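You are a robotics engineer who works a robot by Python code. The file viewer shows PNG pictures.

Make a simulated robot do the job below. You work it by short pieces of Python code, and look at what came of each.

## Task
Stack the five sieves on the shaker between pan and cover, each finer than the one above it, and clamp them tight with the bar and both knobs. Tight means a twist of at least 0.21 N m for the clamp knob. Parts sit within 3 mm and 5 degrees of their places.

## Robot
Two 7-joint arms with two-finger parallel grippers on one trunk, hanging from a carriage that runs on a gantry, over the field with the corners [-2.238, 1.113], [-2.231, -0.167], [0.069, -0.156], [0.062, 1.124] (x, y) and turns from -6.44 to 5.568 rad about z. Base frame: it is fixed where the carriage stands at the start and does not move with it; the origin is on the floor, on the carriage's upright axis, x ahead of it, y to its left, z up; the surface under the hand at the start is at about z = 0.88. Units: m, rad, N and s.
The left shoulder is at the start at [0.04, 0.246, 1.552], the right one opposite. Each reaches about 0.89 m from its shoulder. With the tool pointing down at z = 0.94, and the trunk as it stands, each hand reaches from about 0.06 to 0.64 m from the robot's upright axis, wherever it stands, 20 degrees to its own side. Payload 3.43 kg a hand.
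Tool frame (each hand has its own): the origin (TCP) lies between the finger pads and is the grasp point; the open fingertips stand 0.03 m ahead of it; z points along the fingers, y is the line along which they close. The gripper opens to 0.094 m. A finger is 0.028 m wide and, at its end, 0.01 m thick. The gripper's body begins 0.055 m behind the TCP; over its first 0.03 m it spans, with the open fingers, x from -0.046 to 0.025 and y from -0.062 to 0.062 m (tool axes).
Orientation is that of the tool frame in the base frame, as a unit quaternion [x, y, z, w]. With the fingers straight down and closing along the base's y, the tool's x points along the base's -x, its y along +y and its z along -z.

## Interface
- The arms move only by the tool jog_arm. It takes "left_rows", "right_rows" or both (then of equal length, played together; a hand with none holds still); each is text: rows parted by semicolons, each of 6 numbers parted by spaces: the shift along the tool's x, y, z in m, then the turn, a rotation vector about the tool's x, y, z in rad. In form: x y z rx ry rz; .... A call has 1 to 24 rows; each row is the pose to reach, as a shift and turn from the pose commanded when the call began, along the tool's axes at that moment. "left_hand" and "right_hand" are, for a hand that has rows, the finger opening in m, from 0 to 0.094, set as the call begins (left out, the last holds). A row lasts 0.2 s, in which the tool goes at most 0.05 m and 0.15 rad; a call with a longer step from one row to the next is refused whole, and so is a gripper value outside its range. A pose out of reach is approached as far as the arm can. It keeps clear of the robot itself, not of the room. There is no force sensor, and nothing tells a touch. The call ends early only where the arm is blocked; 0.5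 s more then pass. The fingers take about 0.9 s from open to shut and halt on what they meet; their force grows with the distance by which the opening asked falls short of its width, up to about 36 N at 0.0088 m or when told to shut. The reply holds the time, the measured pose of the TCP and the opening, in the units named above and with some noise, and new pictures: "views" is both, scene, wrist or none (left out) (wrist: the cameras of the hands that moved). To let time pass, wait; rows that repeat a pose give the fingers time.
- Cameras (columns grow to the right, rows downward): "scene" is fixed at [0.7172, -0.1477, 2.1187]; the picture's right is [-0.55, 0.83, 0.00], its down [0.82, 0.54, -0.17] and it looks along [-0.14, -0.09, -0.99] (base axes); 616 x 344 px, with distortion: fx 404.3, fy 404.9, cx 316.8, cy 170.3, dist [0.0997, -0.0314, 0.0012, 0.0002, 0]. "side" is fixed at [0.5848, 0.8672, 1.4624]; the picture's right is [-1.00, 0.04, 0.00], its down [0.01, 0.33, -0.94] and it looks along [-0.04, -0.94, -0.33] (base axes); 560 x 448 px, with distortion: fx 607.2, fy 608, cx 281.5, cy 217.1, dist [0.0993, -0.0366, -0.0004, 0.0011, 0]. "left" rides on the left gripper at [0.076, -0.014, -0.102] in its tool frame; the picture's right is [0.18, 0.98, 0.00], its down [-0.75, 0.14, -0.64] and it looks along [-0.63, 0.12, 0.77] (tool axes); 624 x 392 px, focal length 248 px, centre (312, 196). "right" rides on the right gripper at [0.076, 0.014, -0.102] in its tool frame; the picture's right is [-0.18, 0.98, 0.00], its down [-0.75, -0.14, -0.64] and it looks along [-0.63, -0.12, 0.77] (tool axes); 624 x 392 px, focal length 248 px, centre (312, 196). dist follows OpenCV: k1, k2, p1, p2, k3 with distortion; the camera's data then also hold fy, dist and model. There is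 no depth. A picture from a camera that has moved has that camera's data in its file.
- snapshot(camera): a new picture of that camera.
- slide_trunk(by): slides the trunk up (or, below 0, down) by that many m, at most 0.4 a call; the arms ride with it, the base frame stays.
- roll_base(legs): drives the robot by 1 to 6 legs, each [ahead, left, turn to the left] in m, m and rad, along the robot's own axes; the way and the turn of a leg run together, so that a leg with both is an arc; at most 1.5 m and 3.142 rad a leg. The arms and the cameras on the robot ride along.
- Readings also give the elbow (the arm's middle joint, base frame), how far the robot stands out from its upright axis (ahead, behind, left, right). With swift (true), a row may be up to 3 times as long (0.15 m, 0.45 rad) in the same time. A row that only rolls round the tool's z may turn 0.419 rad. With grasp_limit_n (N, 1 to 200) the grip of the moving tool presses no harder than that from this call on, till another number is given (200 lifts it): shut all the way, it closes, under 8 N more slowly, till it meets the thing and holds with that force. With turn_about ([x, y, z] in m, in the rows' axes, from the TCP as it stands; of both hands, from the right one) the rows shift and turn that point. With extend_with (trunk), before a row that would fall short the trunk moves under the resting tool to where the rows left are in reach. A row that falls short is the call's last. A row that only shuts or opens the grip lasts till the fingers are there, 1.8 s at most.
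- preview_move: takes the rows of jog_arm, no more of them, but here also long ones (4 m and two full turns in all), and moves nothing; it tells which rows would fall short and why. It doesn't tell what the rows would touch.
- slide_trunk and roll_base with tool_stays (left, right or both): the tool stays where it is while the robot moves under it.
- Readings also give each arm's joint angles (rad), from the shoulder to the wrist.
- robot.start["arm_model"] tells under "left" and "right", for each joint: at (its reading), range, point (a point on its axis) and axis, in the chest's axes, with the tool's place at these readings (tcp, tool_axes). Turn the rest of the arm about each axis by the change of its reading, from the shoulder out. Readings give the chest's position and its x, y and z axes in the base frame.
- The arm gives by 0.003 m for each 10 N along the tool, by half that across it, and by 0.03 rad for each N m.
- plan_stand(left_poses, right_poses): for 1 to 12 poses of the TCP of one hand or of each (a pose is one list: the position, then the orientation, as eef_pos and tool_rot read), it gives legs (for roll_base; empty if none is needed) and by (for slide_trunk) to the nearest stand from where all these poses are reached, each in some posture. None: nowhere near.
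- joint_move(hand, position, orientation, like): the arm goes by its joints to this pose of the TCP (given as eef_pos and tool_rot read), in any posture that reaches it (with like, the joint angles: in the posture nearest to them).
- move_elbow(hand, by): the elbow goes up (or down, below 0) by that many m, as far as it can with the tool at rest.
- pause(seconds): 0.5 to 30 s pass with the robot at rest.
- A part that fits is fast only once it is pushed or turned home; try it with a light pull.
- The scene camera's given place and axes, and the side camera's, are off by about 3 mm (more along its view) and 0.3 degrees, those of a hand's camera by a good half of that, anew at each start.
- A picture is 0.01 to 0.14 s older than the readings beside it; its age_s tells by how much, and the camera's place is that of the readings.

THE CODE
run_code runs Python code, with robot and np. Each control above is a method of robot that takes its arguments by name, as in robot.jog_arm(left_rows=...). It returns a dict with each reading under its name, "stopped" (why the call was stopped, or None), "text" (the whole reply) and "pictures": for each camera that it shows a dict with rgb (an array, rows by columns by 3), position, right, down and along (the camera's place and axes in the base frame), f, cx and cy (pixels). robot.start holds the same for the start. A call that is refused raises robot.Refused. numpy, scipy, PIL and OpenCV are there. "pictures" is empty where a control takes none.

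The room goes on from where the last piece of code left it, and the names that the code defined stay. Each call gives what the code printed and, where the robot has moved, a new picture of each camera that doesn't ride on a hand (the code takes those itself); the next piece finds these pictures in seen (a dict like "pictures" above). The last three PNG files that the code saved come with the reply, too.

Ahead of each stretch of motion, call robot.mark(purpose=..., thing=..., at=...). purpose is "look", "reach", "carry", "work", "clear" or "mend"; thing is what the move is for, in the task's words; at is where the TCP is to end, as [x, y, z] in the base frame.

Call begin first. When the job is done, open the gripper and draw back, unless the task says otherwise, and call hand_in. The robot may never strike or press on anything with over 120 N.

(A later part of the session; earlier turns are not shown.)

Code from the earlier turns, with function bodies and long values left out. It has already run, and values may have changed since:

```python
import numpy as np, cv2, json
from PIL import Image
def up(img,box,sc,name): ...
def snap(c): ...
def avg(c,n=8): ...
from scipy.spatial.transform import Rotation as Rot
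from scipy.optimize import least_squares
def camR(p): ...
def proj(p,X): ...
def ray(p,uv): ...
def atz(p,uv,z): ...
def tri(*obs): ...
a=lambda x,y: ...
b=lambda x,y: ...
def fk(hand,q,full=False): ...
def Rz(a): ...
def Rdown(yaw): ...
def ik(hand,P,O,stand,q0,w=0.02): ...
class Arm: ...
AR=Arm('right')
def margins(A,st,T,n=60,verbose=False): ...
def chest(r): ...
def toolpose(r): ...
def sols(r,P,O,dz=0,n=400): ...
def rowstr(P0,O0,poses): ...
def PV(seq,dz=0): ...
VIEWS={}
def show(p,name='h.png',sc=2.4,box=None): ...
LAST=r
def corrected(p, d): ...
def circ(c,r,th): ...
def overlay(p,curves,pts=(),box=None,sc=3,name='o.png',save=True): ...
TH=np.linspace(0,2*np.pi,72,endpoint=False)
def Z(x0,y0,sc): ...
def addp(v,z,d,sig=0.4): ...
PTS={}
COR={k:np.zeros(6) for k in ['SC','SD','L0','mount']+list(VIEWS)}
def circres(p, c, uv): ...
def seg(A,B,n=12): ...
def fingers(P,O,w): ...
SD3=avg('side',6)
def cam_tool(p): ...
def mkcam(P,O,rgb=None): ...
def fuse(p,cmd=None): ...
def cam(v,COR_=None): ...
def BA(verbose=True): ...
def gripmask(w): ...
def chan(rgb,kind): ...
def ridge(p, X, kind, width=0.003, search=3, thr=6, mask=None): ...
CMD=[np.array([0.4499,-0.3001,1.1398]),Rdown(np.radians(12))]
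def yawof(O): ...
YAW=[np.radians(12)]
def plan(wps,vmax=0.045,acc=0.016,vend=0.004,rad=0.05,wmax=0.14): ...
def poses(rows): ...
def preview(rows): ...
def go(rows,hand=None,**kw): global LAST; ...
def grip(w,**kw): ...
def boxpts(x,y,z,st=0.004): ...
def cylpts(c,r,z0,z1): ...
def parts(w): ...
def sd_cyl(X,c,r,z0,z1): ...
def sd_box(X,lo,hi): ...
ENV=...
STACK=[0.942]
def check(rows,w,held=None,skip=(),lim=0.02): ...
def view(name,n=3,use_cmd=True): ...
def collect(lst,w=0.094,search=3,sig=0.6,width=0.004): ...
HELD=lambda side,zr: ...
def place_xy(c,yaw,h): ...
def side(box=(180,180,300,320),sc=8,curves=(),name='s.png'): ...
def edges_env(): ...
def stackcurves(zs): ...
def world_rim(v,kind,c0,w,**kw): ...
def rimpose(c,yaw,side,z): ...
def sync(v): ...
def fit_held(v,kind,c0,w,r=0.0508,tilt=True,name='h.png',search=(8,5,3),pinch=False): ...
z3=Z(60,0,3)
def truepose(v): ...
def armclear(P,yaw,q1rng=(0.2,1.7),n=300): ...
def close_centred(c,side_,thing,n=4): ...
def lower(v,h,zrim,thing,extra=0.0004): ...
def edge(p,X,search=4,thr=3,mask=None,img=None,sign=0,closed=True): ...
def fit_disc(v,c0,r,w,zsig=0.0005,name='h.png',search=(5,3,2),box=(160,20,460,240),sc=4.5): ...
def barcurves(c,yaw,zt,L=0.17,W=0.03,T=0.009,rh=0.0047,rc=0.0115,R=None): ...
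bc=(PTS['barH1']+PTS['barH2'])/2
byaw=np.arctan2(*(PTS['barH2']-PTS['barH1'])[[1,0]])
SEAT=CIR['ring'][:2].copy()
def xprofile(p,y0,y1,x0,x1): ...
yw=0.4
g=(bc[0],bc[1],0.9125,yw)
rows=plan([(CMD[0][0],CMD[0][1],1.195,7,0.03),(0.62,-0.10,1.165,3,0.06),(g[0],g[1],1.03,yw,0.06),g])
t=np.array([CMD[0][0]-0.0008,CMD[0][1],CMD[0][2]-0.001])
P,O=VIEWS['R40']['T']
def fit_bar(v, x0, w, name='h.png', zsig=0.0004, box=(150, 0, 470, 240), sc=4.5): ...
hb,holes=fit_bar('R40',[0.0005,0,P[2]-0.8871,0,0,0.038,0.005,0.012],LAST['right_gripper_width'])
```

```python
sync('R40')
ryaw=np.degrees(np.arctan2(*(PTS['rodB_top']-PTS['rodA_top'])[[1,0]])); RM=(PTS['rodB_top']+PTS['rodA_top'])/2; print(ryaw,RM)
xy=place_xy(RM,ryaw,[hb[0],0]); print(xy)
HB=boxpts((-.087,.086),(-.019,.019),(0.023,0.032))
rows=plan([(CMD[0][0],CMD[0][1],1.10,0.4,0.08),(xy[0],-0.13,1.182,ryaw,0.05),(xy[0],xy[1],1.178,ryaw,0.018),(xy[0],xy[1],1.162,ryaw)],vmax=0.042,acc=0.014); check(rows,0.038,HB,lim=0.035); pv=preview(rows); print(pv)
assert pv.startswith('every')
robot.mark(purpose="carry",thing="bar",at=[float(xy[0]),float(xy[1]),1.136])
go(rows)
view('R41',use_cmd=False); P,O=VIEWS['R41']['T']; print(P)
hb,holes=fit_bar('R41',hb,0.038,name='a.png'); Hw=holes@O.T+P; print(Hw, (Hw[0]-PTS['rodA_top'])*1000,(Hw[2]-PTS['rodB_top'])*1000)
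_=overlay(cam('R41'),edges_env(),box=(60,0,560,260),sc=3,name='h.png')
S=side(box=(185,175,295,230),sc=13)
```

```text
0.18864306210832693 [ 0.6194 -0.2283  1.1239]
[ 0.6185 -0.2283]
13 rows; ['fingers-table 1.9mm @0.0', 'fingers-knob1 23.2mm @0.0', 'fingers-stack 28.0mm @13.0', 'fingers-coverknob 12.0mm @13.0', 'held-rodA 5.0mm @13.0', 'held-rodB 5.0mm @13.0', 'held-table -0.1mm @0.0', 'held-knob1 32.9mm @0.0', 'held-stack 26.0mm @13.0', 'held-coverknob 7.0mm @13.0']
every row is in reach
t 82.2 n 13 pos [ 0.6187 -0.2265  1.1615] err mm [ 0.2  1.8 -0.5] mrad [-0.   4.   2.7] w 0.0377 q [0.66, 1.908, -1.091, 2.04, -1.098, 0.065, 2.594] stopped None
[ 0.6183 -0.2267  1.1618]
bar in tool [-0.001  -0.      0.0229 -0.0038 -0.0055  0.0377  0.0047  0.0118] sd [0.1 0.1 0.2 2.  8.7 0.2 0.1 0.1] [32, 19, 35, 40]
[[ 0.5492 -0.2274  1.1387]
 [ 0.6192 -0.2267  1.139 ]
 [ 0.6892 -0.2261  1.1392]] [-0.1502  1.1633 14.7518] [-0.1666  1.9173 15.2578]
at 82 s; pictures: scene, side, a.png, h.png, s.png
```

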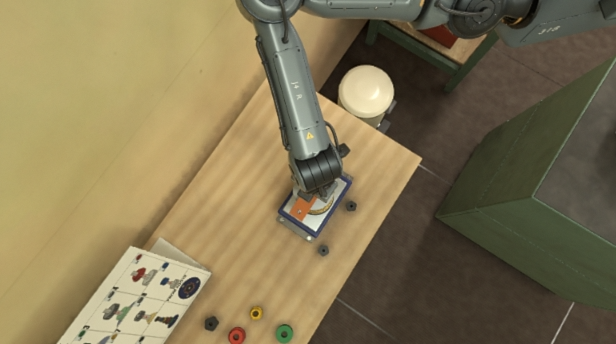

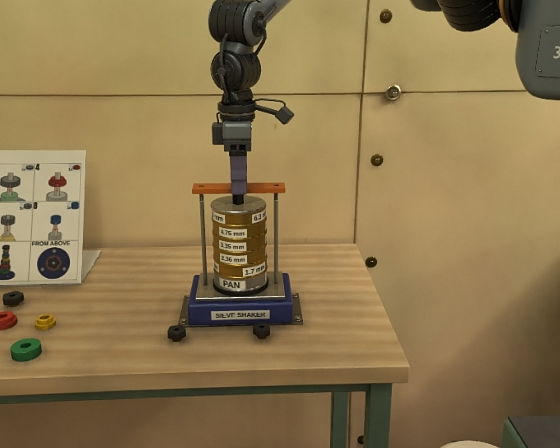

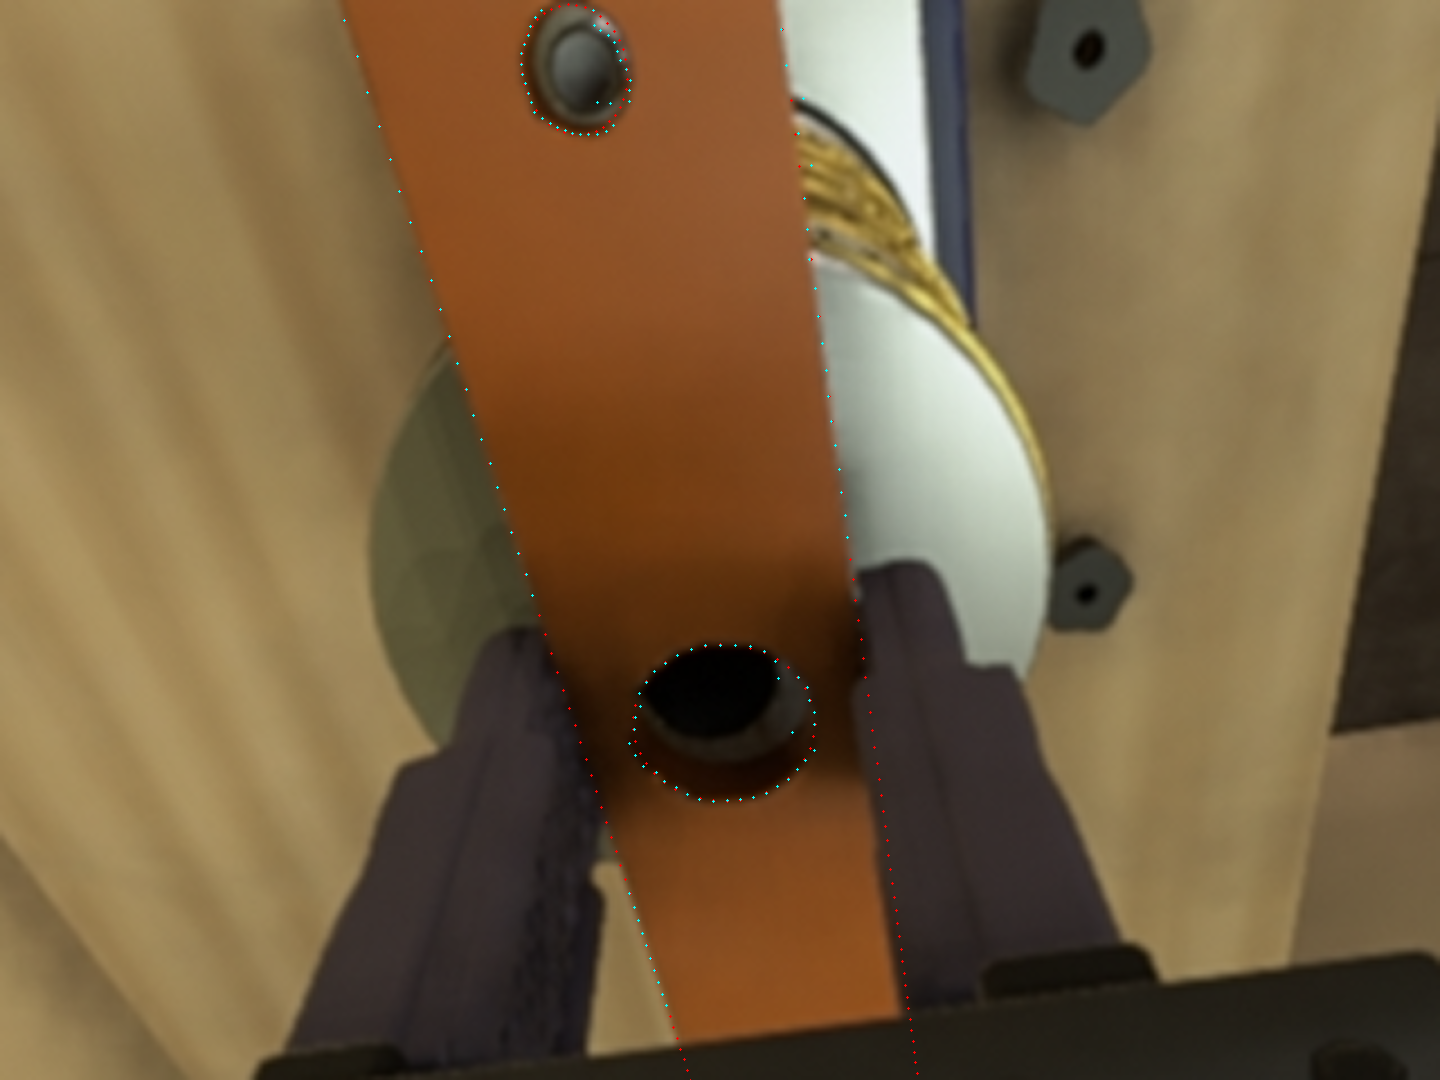

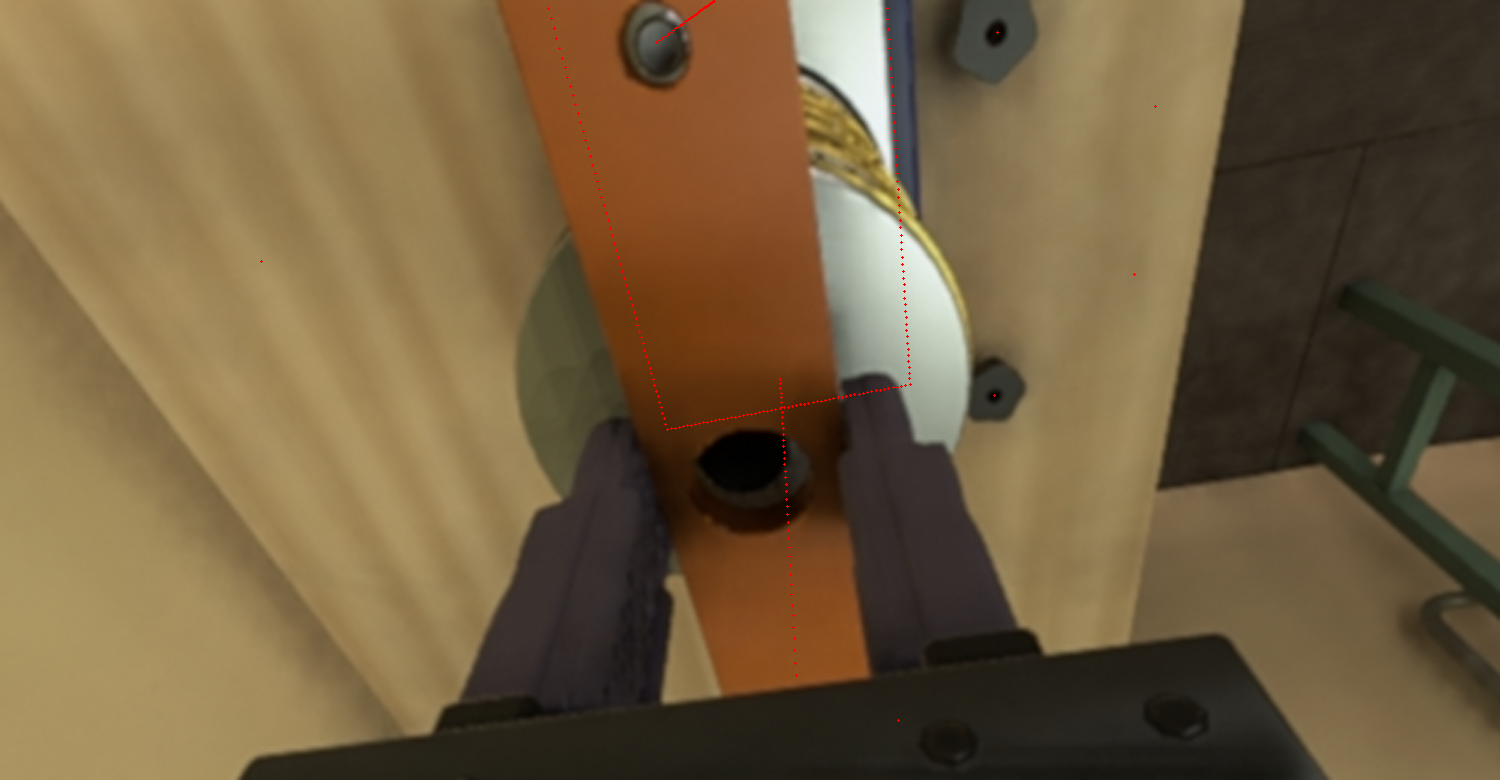

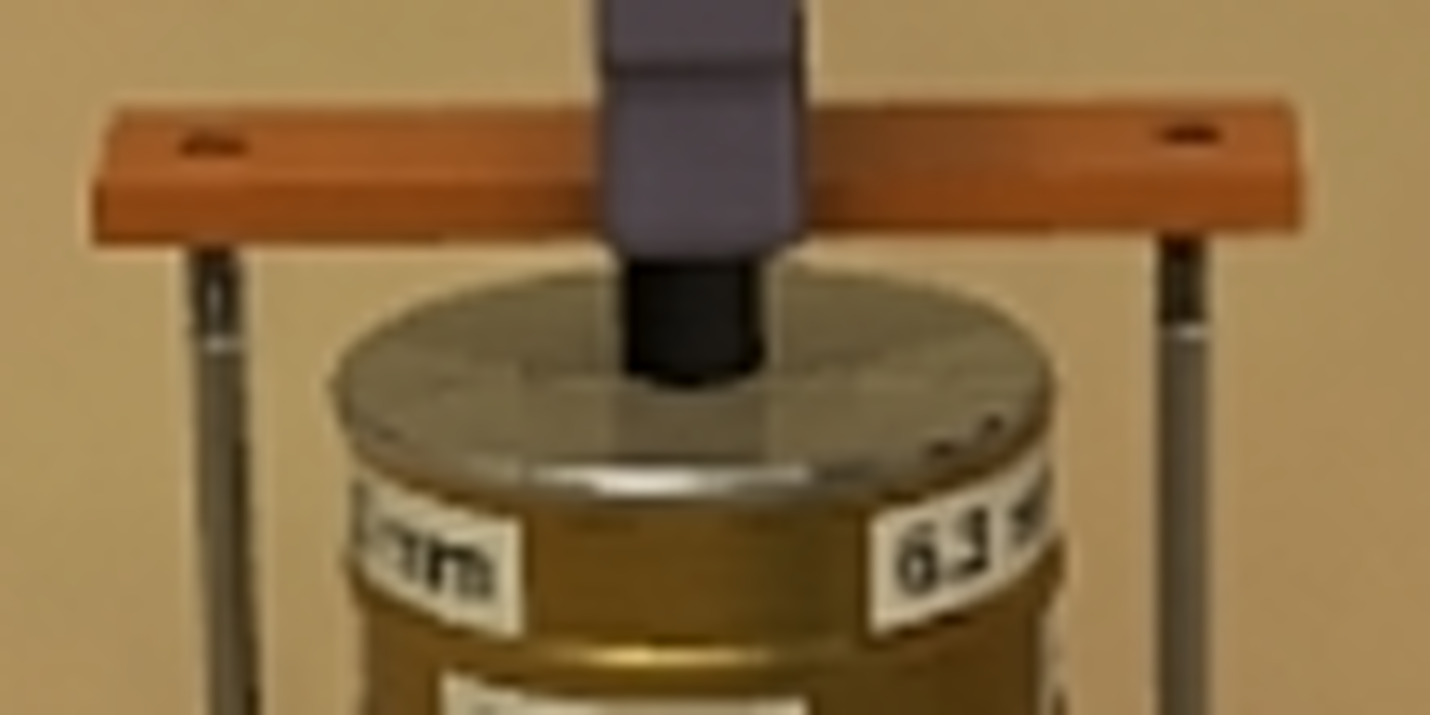

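```python
addp('R41',z3,dict(knob1=(996,33),knob2=(995,396),rodA_top=(658,46,0.7)),0.5)
BA(verbose=False); print((COR['R41']*1000).round(1),(COR['mount']*1000).round(1),PTS['rodA_top'],PTS['rodB_top'])
hb,holes=fit_bar('R41',hb,0.038,name='a.png'); P,O=truepose('R41'); Hw=holes@O.T+P
eA,eB=(Hw[0]-PTS['rodA_top']),(Hw[2]-PTS['rodB_top']); print(eA*1000,eB*1000)
d=-(eA+eB)[:2]/2+[0.0005,-0.0003]; print(d)
yw=YAW[0]-0.003
rows=np.array([[CMD[0][0]+d[0],CMD[0][1]+d[1],CMD[0][2]+dz,yw] for dz in(-0.001,-0.003,-0.0055,-0.008,-0.010)])
robot.mark(purpose="carry",thing="bar",at=[float(rows[-1,0]),float(rows[-1,1]),1.136])
go(rows)
view('R42',use_cmd=False); P,O=VIEWS['R42']['T']; print(P)
hb2,holes=fit_bar('R42',hb,0.038,name='a.png'); Hw=holes@O.T+P; print((Hw[0]-PTS['rodA_top'])*1000,(Hw[2]-PTS['rodB_top'])*1000)
S=side(box=(185,175,295,230),sc=13)
```

```text
[-0.3 -0.  -0.  -0.   0.1 -0.1] [ 1.3  0.7  1.4 -1.9 -1.2  0.8] [ 0.5495 -0.2285  1.124 ] [ 0.6894 -0.2281  1.1239]
bar in tool [-0.001  -0.      0.0229 -0.0039 -0.0054  0.0377  0.0047  0.0118] sd [0.1 0.1 0.2 2.  8.7 0.2 0.1 0.1] [32, 19, 35, 40]
[-0.4867  1.0395 14.7281] [-0.4416  1.8414 15.2098]
[ 0.001  -0.0017]
t 83.4 n 5 pos [ 0.6189 -0.2295  1.1536] err mm [-0.6  0.5  1.6] mrad [-0.   4.   3.7] w 0.0377 q [0.651, 1.897, -1.107, 2.026, -1.077, 0.056, 2.583] stopped None
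[ 0.6186 -0.2287  1.1537]
bar in tool [-0.0011 -0.0001  0.0231 -0.0034 -0.0038  0.0378  0.0047  0.0119] sd [0.1 0.1 0.2 1.9 8.4 0.2 0.  0.1] [32, 19, 35, 40]
[ 0.1912 -0.8665  6.442 ] [ 0.2379 -0.2118  6.7451]
at 83 s; pictures: scene, side, a.png, s.png
```

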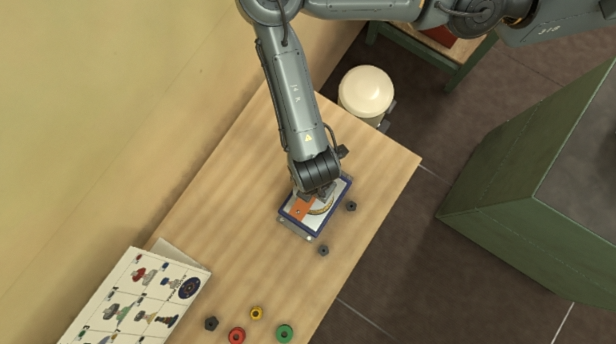

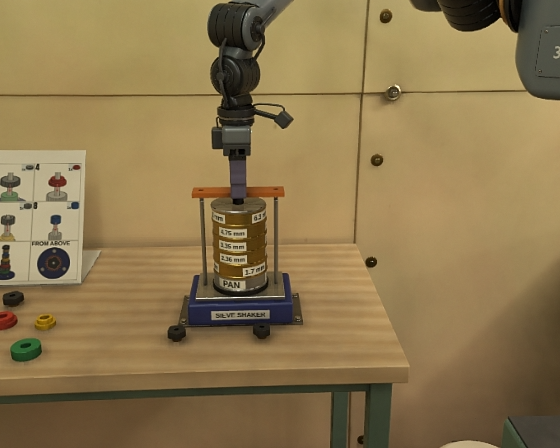

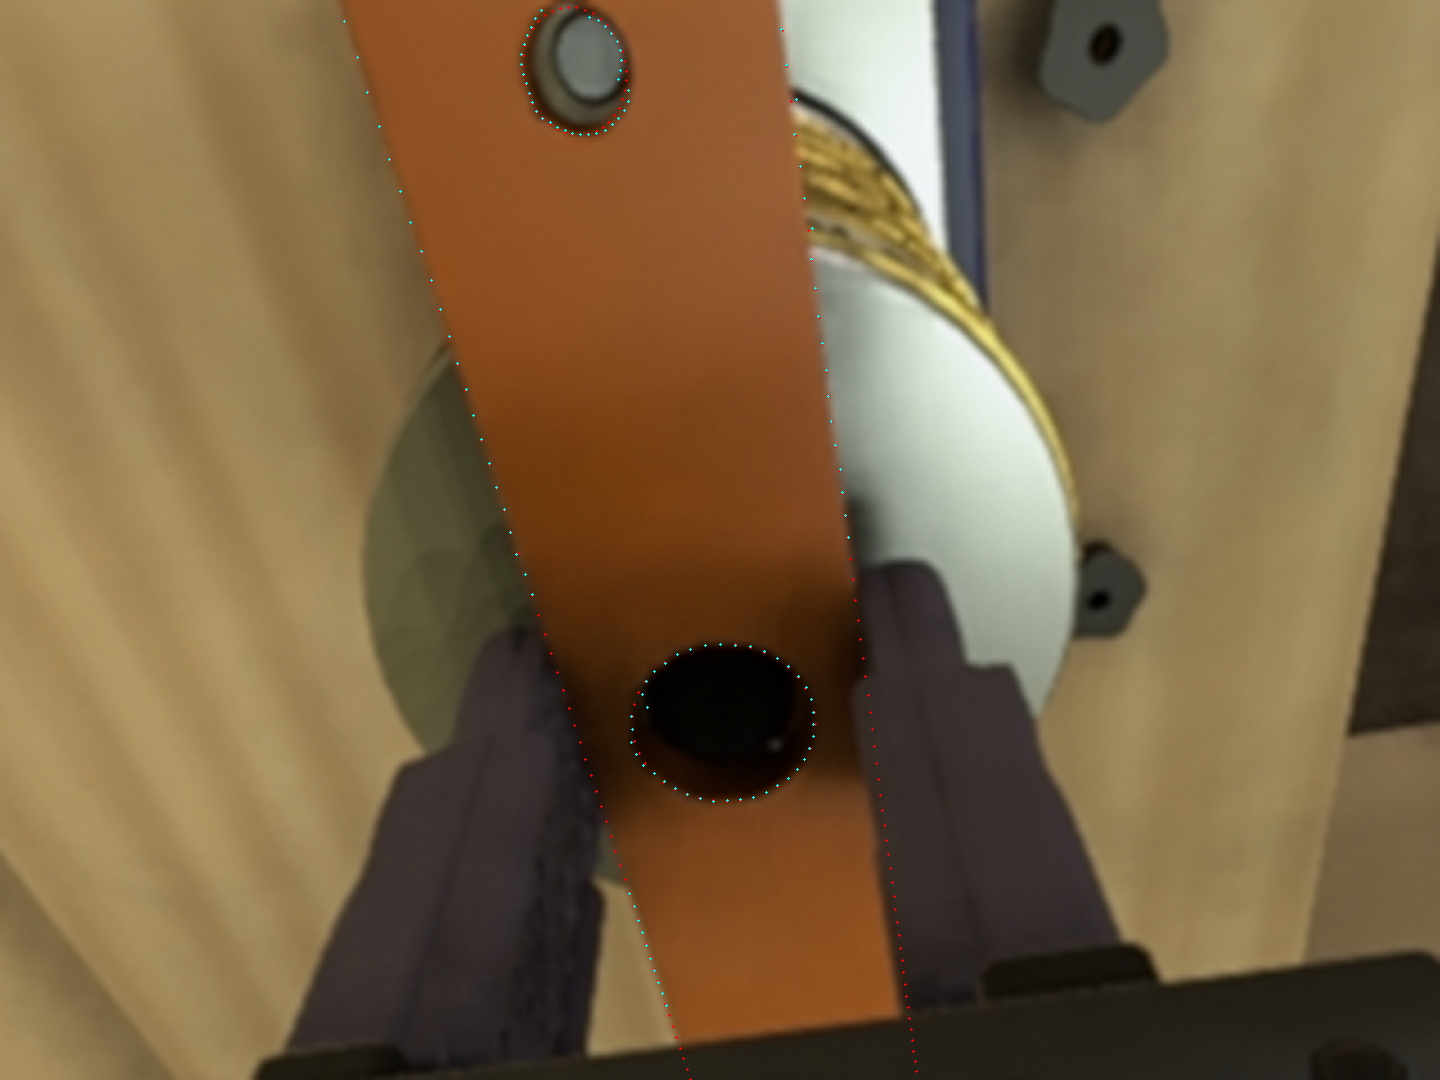

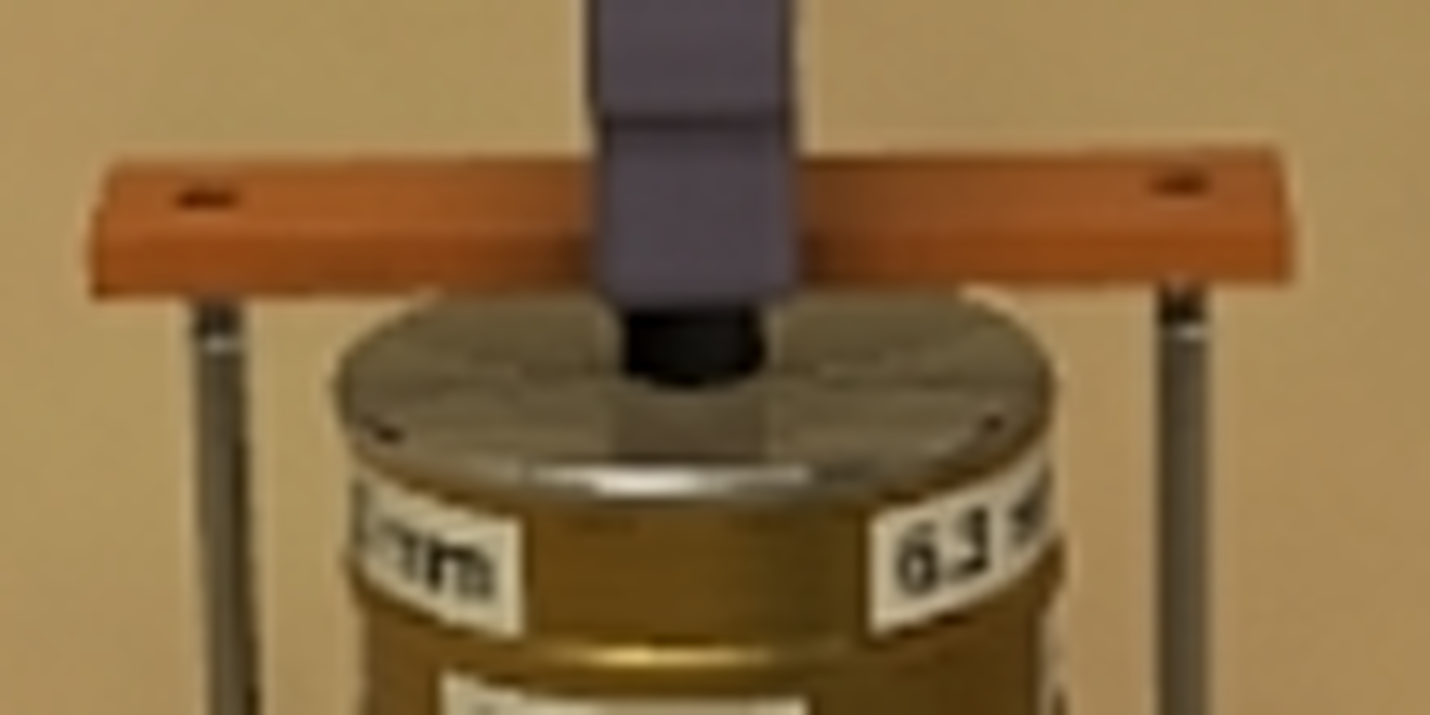

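```python
rows=np.array([[CMD[0][0],CMD[0][1]+0.0002,CMD[0][2]+dz,YAW[0]] for dz in(-0.002,-0.005,-0.009,-0.0125,-0.015,-0.017,-0.018)])
robot.mark(purpose="carry",thing="bar",at=[float(rows[-1,0]),float(rows[-1,1]),1.136])
go(rows)
view('R43',use_cmd=False); P,O=VIEWS['R43']['T']; print(P)
hb2,holes=fit_bar('R43',hb,0.038,name='a.png'); Hw=holes@O.T+P; print((Hw[0]-PTS['rodA_top'])*1000,(Hw[2]-PTS['rodB_top'])*1000)
S=side(box=(185,175,295,230),sc=13)
```

```text
t 85.1 n 7 pos [ 0.6182 -0.228   1.1356] err mm [-1.3  1.8  1.6] mrad [-0.   4.   5.7] w 0.0377 q [0.635, 1.871, -1.134, 2.009, -1.042, 0.03, 2.578] stopped None
[ 0.6182 -0.2287  1.1361]
bar in tool [-0.0009 -0.0001  0.0225 -0.0007 -0.0008  0.0377  0.0044  0.0122] sd [0.1 0.1 0.2 2.  9.  0.2 0.  0.1] [32, 19, 36, 30]
[ -0.4539  -0.6031 -10.2919] [ -0.4049  -0.3222 -10.4754]
at 85 s; pictures: scene, side, a.png, s.png
```

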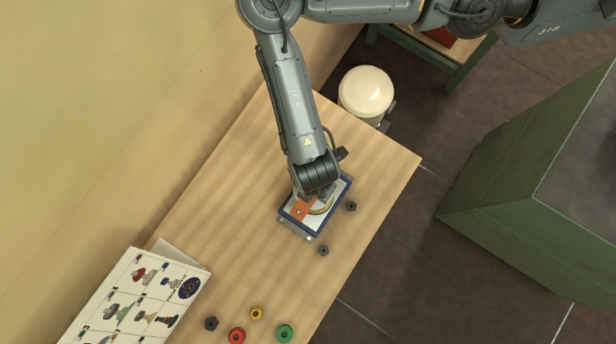

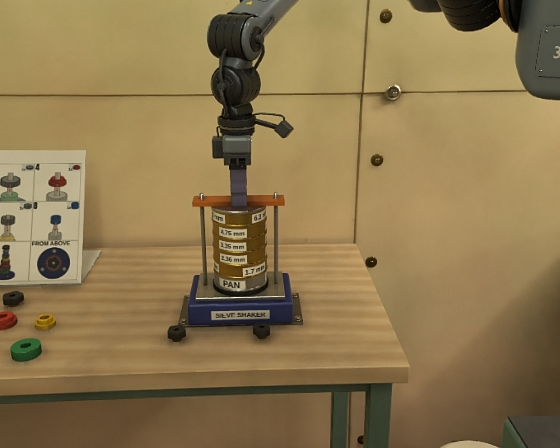

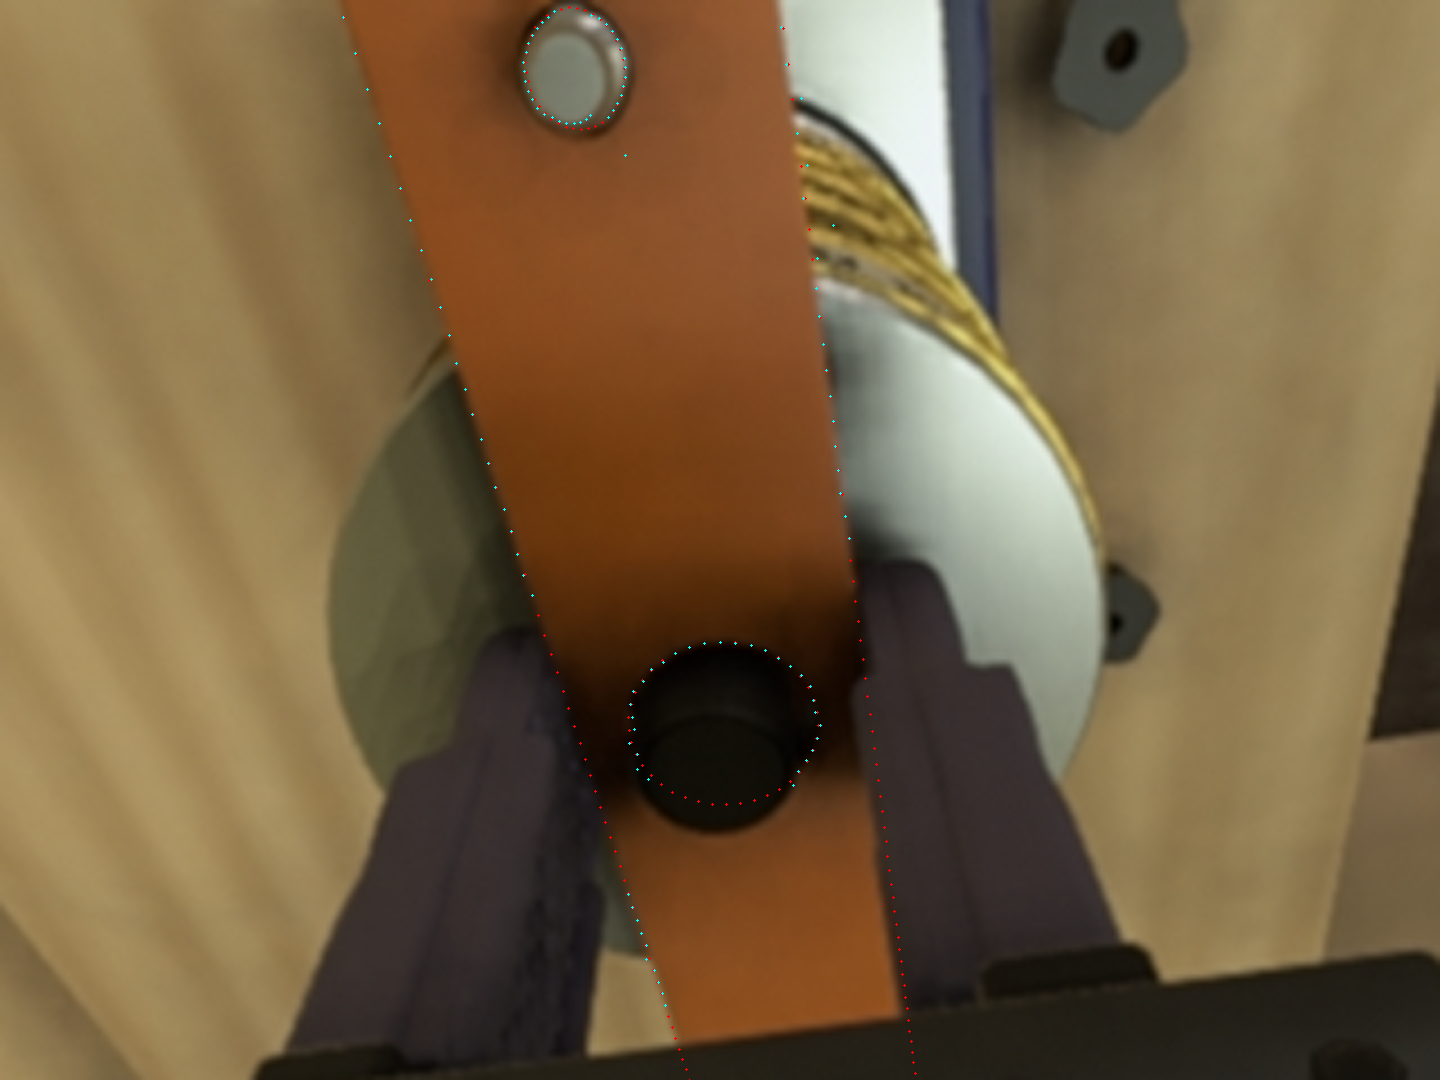

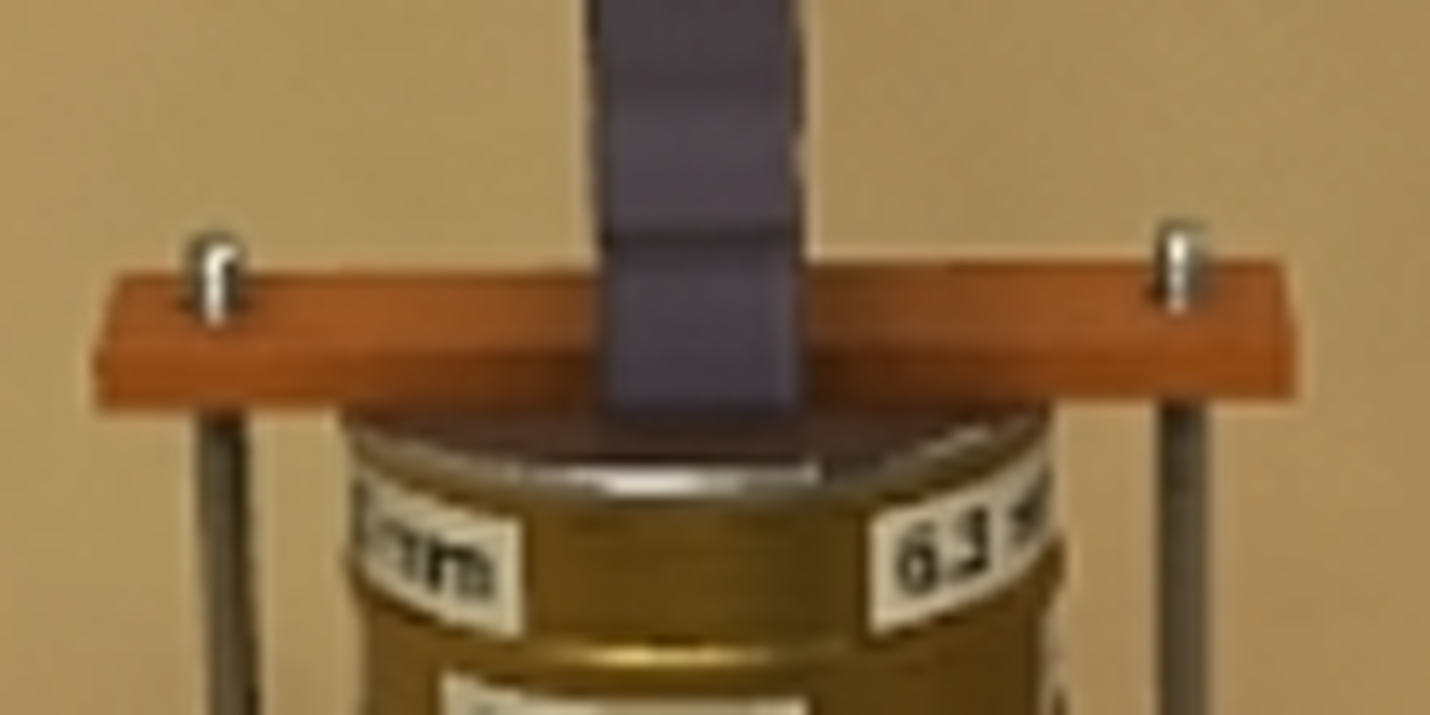

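```python
robot.mark(purpose="clear",thing="bar",at=[float(x) for x in CMD[0]])
grip(0.05)
view('R44',use_cmd=False); print(VIEWS['R44']['T'][0])
S44=side(box=(185,175,295,230),sc=13)
def rectify(p,c,z,half=0.025,n=400):
    g=np.linspace(-half,half,n); X,Y=np.meshgrid(c[0]+g,c[1]-g); uv=proj(p,np.c_[X.ravel(),Y.ravel(),np.full(n*n,z)]).astype(np.float32)
    return cv2.remap(p['rgb'],uv[:,0].reshape(n,n),uv[:,1].reshape(n,n),cv2.INTER_CUBIC)
ims=[rectify(cam(v),PTS[k],PTS[k][2]) for v,k in(('R12','knob1'),('R6','knob1'),('R21','knob1'),('R12','knob2'),('R21','knob2'),('R41','knob2'))]
im=np.vstack([np.hstack(ims[:3]),np.hstack(ims[3:])]); Image.fromarray(np.clip(im*1.5,0,255).astype(np.uint8)).save('a.png')
p=cam('SD'); cu=[]
for k in('knob1','knob2'):
    c=PTS[k]; print(c); cu+=[circ(c,0.017,TH[::2]),circ(c-[0,0,0.012],0.017,TH[::2]),circ(c-[0,0,0.020],0.009,TH[::3])]
_=overlay(p,cu,box=(162,318,277,347),sc=14,name='b.png')
```

```text
t 85.8 n 1 pos [ 0.6194 -0.2284  1.1355] err mm [-0.1  1.4  1.5] mrad [-0.   2.   5.7] w 0.0493 q [0.634, 1.871, -1.134, 2.007, -1.04, 0.028, 2.578] stopped None
[ 0.6193 -0.2286  1.1357]
[ 0.5795 -0.1231  0.898 ]
[ 0.735 -0.121  0.898]
at 86 s; pictures: scene, side, s.png, a.png, b.png
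```

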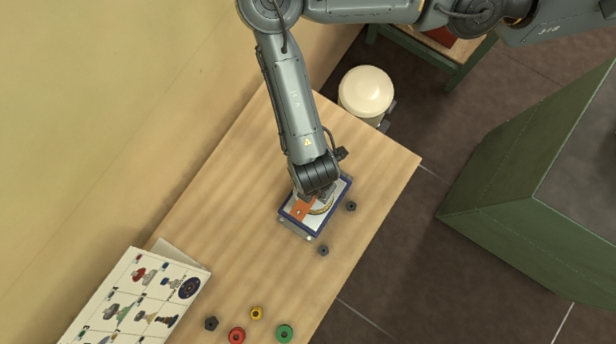

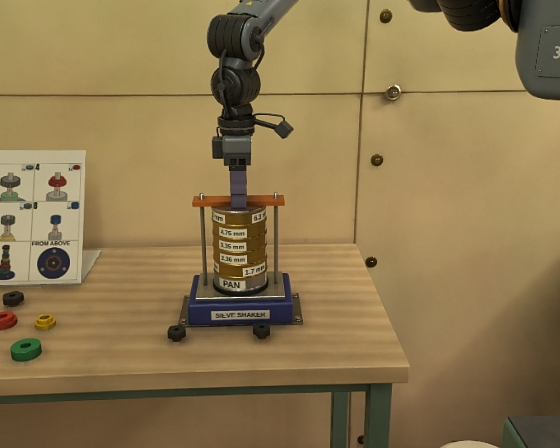

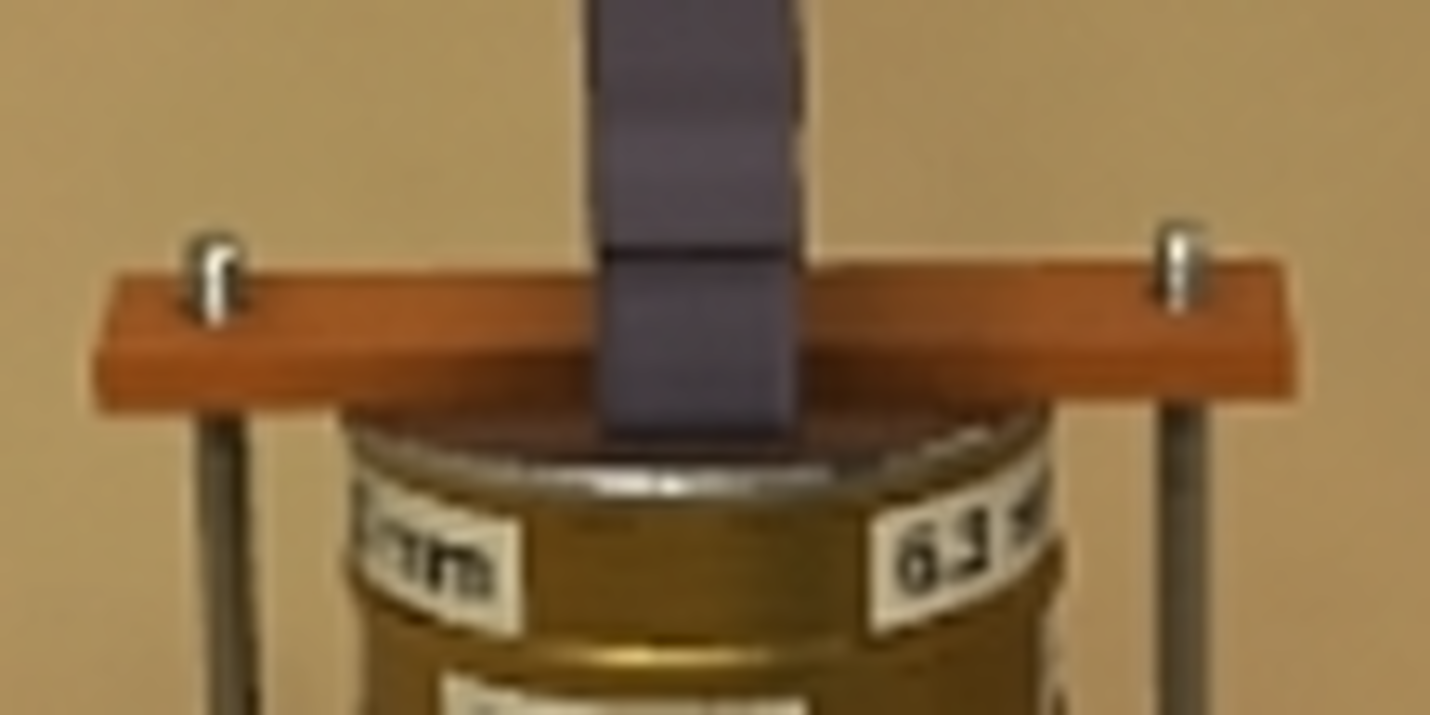

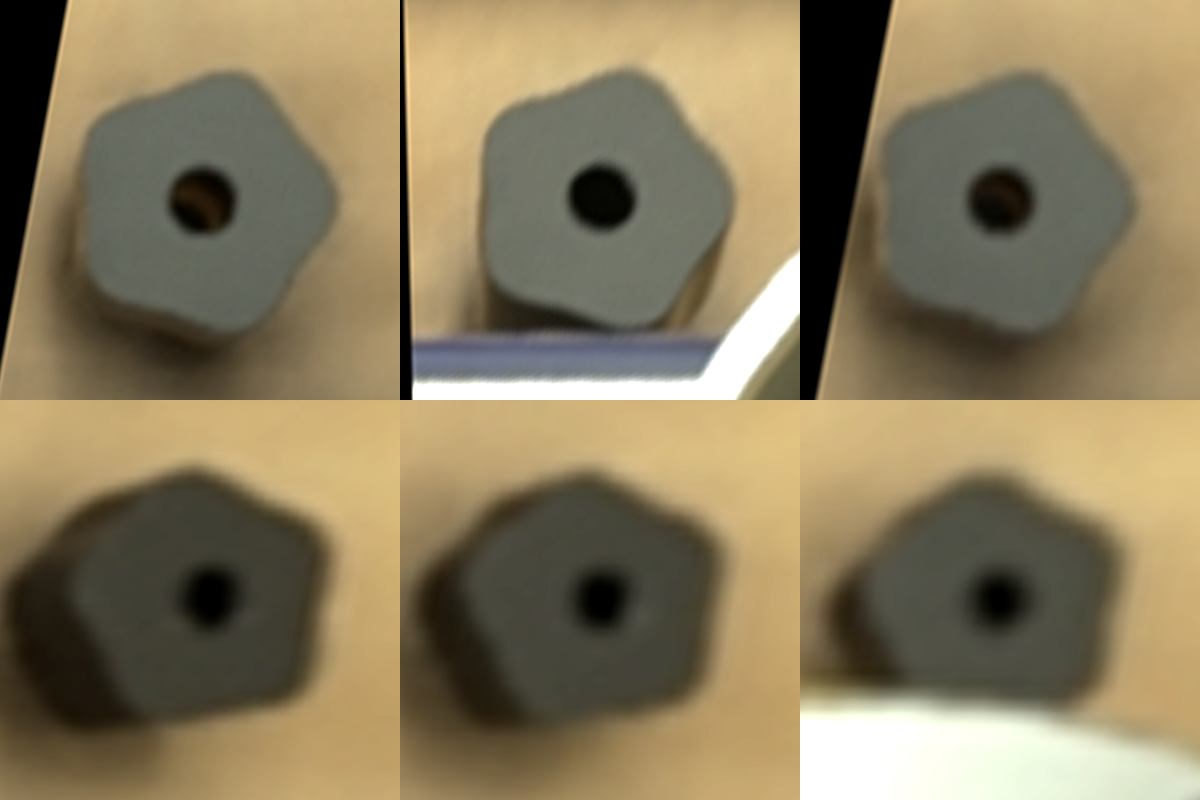

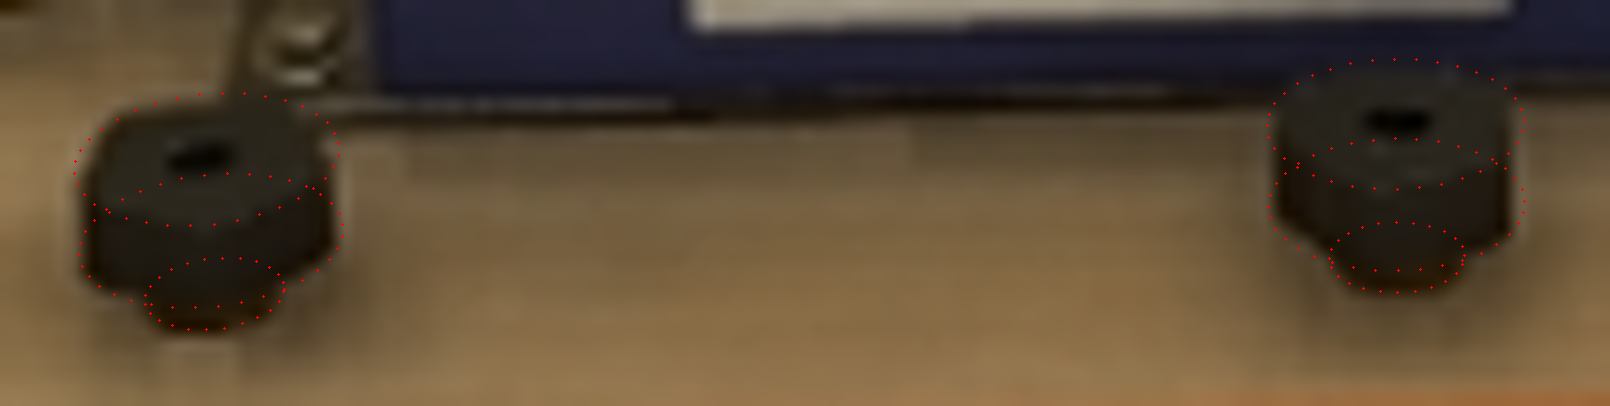

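```python
sync('R44')
ENV['bar']=lambda X:sd_box(X,(0.533,-0.248,1.104),(0.706,-0.209,1.113))
for k,yws in(('knob1',(234,270,306)),('knob2',(224,260,296))):
    for yw in yws:
        pp=parts(0.046); O=Rdown(np.radians(yw)); out={}
        for pn,X in pp.items():
            W=np.vstack([X@O.T+[PTS[k][0],PTS[k][1],z] for z in(0.915,0.96,1.0,1.05,1.1)])
            for en in('stack','shaker','rodA','rodB','bar'):
                d=ENV[en](W).min()
                if d<0.03: out[pn+'-'+en]=round(d*1000,1)
        Q,el,mg=sols(LAST,[PTS[k][0],PTS[k][1],0.915],O,n=150); s_=(Q[:,0]>0.4)&(Q[:,0]<0.9)&(Q[:,2]<0)
        print(k,yw,out,'q7',Q[s_,6].min().round(2),Q[s_,6].max().round(2))
for k in('rodA_top','rodB_top'):
    Q,el,mg=sols(LAST,[PTS[k][0],PTS[k][1],1.16],Rdown(np.radians(270)),n=300); s_=(Q[:,0]>0.4)&(Q[:,0]<0.9)&(Q[:,2]<0); print(k,Q[s_][np.argsort(Q[s_,0])][::12].round(2))
```

```text
knob1 234 {'fingers-stack': np.float64(17.9), 'fingers-shaker': np.float64(0.4), 'body-stack': np.float64(-5.7), 'body-bar': np.float64(27.6)} q7 -1.51 -1.41
knob1 270 {'fingers-shaker': np.float64(20.9), 'body-stack': np.float64(4.7)} q7 -2.13 -2.05
knob1 306 {'fingers-shaker': np.float64(0.4), 'body-stack': np.float64(4.7), 'body-bar': np.float64(27.6)} q7 -2.75 -2.68
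knob2 224 {'fingers-shaker': np.float64(27.9)} q7 -2.03 -1.59
knob2 260 {'fingers-shaker': np.float64(27.2)} q7 -2.65 -2.2
knob2 296 {'fingers-shaker': np.float64(7.1)} q7 -3.12 3.11
rodA_top [[ 0.45  2.08 -1.07  2.29 -0.86  0.01 -1.98]
 [ 0.84  2.   -1.29  2.28 -1.08 -0.03 -2.02]]
rodB_top [[ 0.45  1.78 -0.83  1.76 -1.18  0.12 -2.25]]
at 86 s; pictures: none, as the robot has not moved
```

```python
def boxedges(x,y,z,n=10):
    c=[np.array([i,j,k]) for i in x for j in y for k in z]; return np.vstack([seg(A,B,n) for i,A in enumerate(c) for B in c[i+1:] if (np.abs(A-B)>1e-9).sum()==1])
mod=[boxedges((-.046,-.025),(-.02,.02),(-.097,-.062)),boxedges((-.025,.025),(-.062,.062),(-.1,-.055))]
s=robot.start; P,O=np.array(s['left_eef_pos']),Rot.from_quat(s['left_tool_rot']).as_matrix()
_=overlay(cam('SD'),[X@O.T+P for X in mod],box=(375,60,510,170),sc=8,name='a.png')
P,O=VIEWS['R0']['T']
_=overlay(cam('SC'),[X@O.T+P for X in mod],box=(280,0,350,56),sc=16,name='b.png')
```

```text
at 86 s; pictures: a.png, b.png
```

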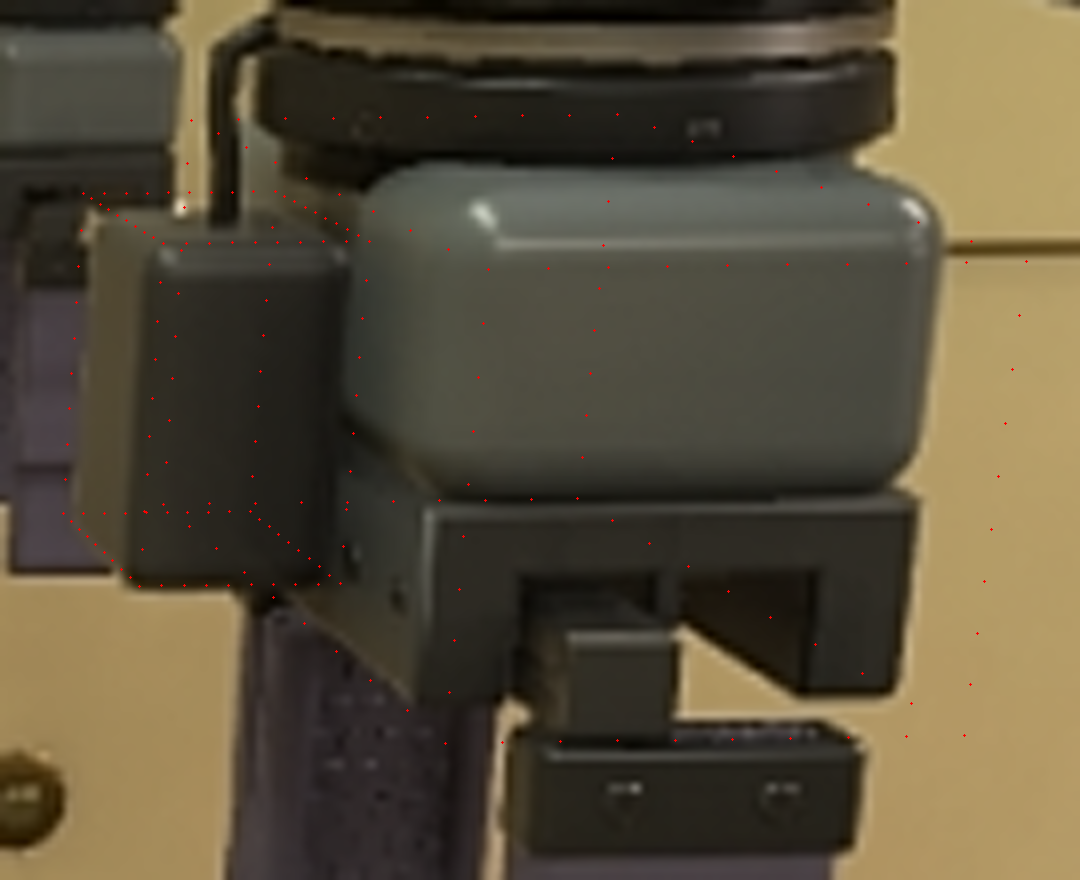

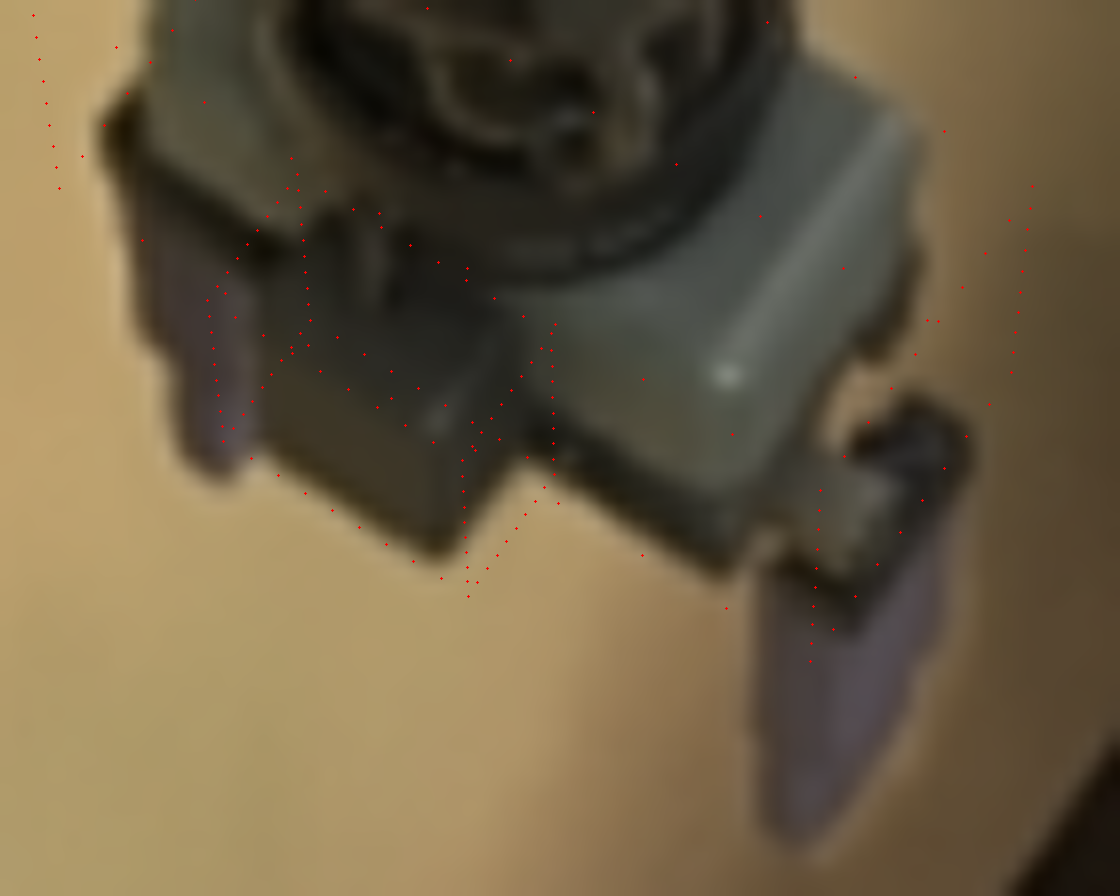

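```python
def wrist(q,rd,r=0.04,hl=0.035,j=5):
    c,C=chest(rd); _,_,ps,axs=AR.fk(np.array([q])); p=C@ps[0,j]+c; ax=C@axs[0,j]; u=np.cross(ax,[0.1,0.2,1]); u/=np.linalg.norm(u); v=np.cross(ax,u)
    return np.vstack([p+s_*hl*ax+r*(np.outer(np.cos(TH),u)+np.outer(np.sin(TH),v)) for s_ in(-1,1)]),ax
rd=VIEWS['R3']['reading']; w1,ax1=wrist(rd['right_joint angles'],rd); print(ax1)
i1=overlay(corrected(SD3,COR['SD']),[w1],box=(290,10,380,130),sc=7,save=False)
w2,ax2=wrist(LAST['right_joint angles'],LAST); print(ax2)
i2=overlay(S44,[w2],box=(195,10,285,130),sc=7,save=False)
Image.fromarray(np.hstack([i1,i2])).save('a.png')
Q,el,mg=sols(LAST,[PTS['knob1'][0],PTS['knob1'][1],0.915],Rdown(np.radians(270)),n=300); s_=(Q[:,0]>0.3)&(Q[:,0]<1.0)&(Q[:,2]<0)
for q in Q[s_][np.argsort(Q[s_,0])][::12]:
    w,ax=wrist(q,LAST); w5,_=wrist(q,LAST,0.045,0.04,4); print(q.round(2),ax.round(2),[round(min(ENV[e](X).min() for e in('stack','bar','rodA'))*1000,1) for X in(w,w5)])
```

```text
[0.6756 0.7374 0.0002]
[0.5306 0.8477 0.0004]
[ 0.3   1.24 -1.02  1.65 -0.89 -0.36 -2.17] [0.56 0.83 0.  ] [np.float64(7.1), np.float64(23.4)]
[ 0.8   1.28 -1.66  1.67 -0.75 -0.27 -2.05] [0.46 0.89 0.  ] [np.float64(6.5), np.float64(29.3)]
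at 86 s; pictures: a.png
```

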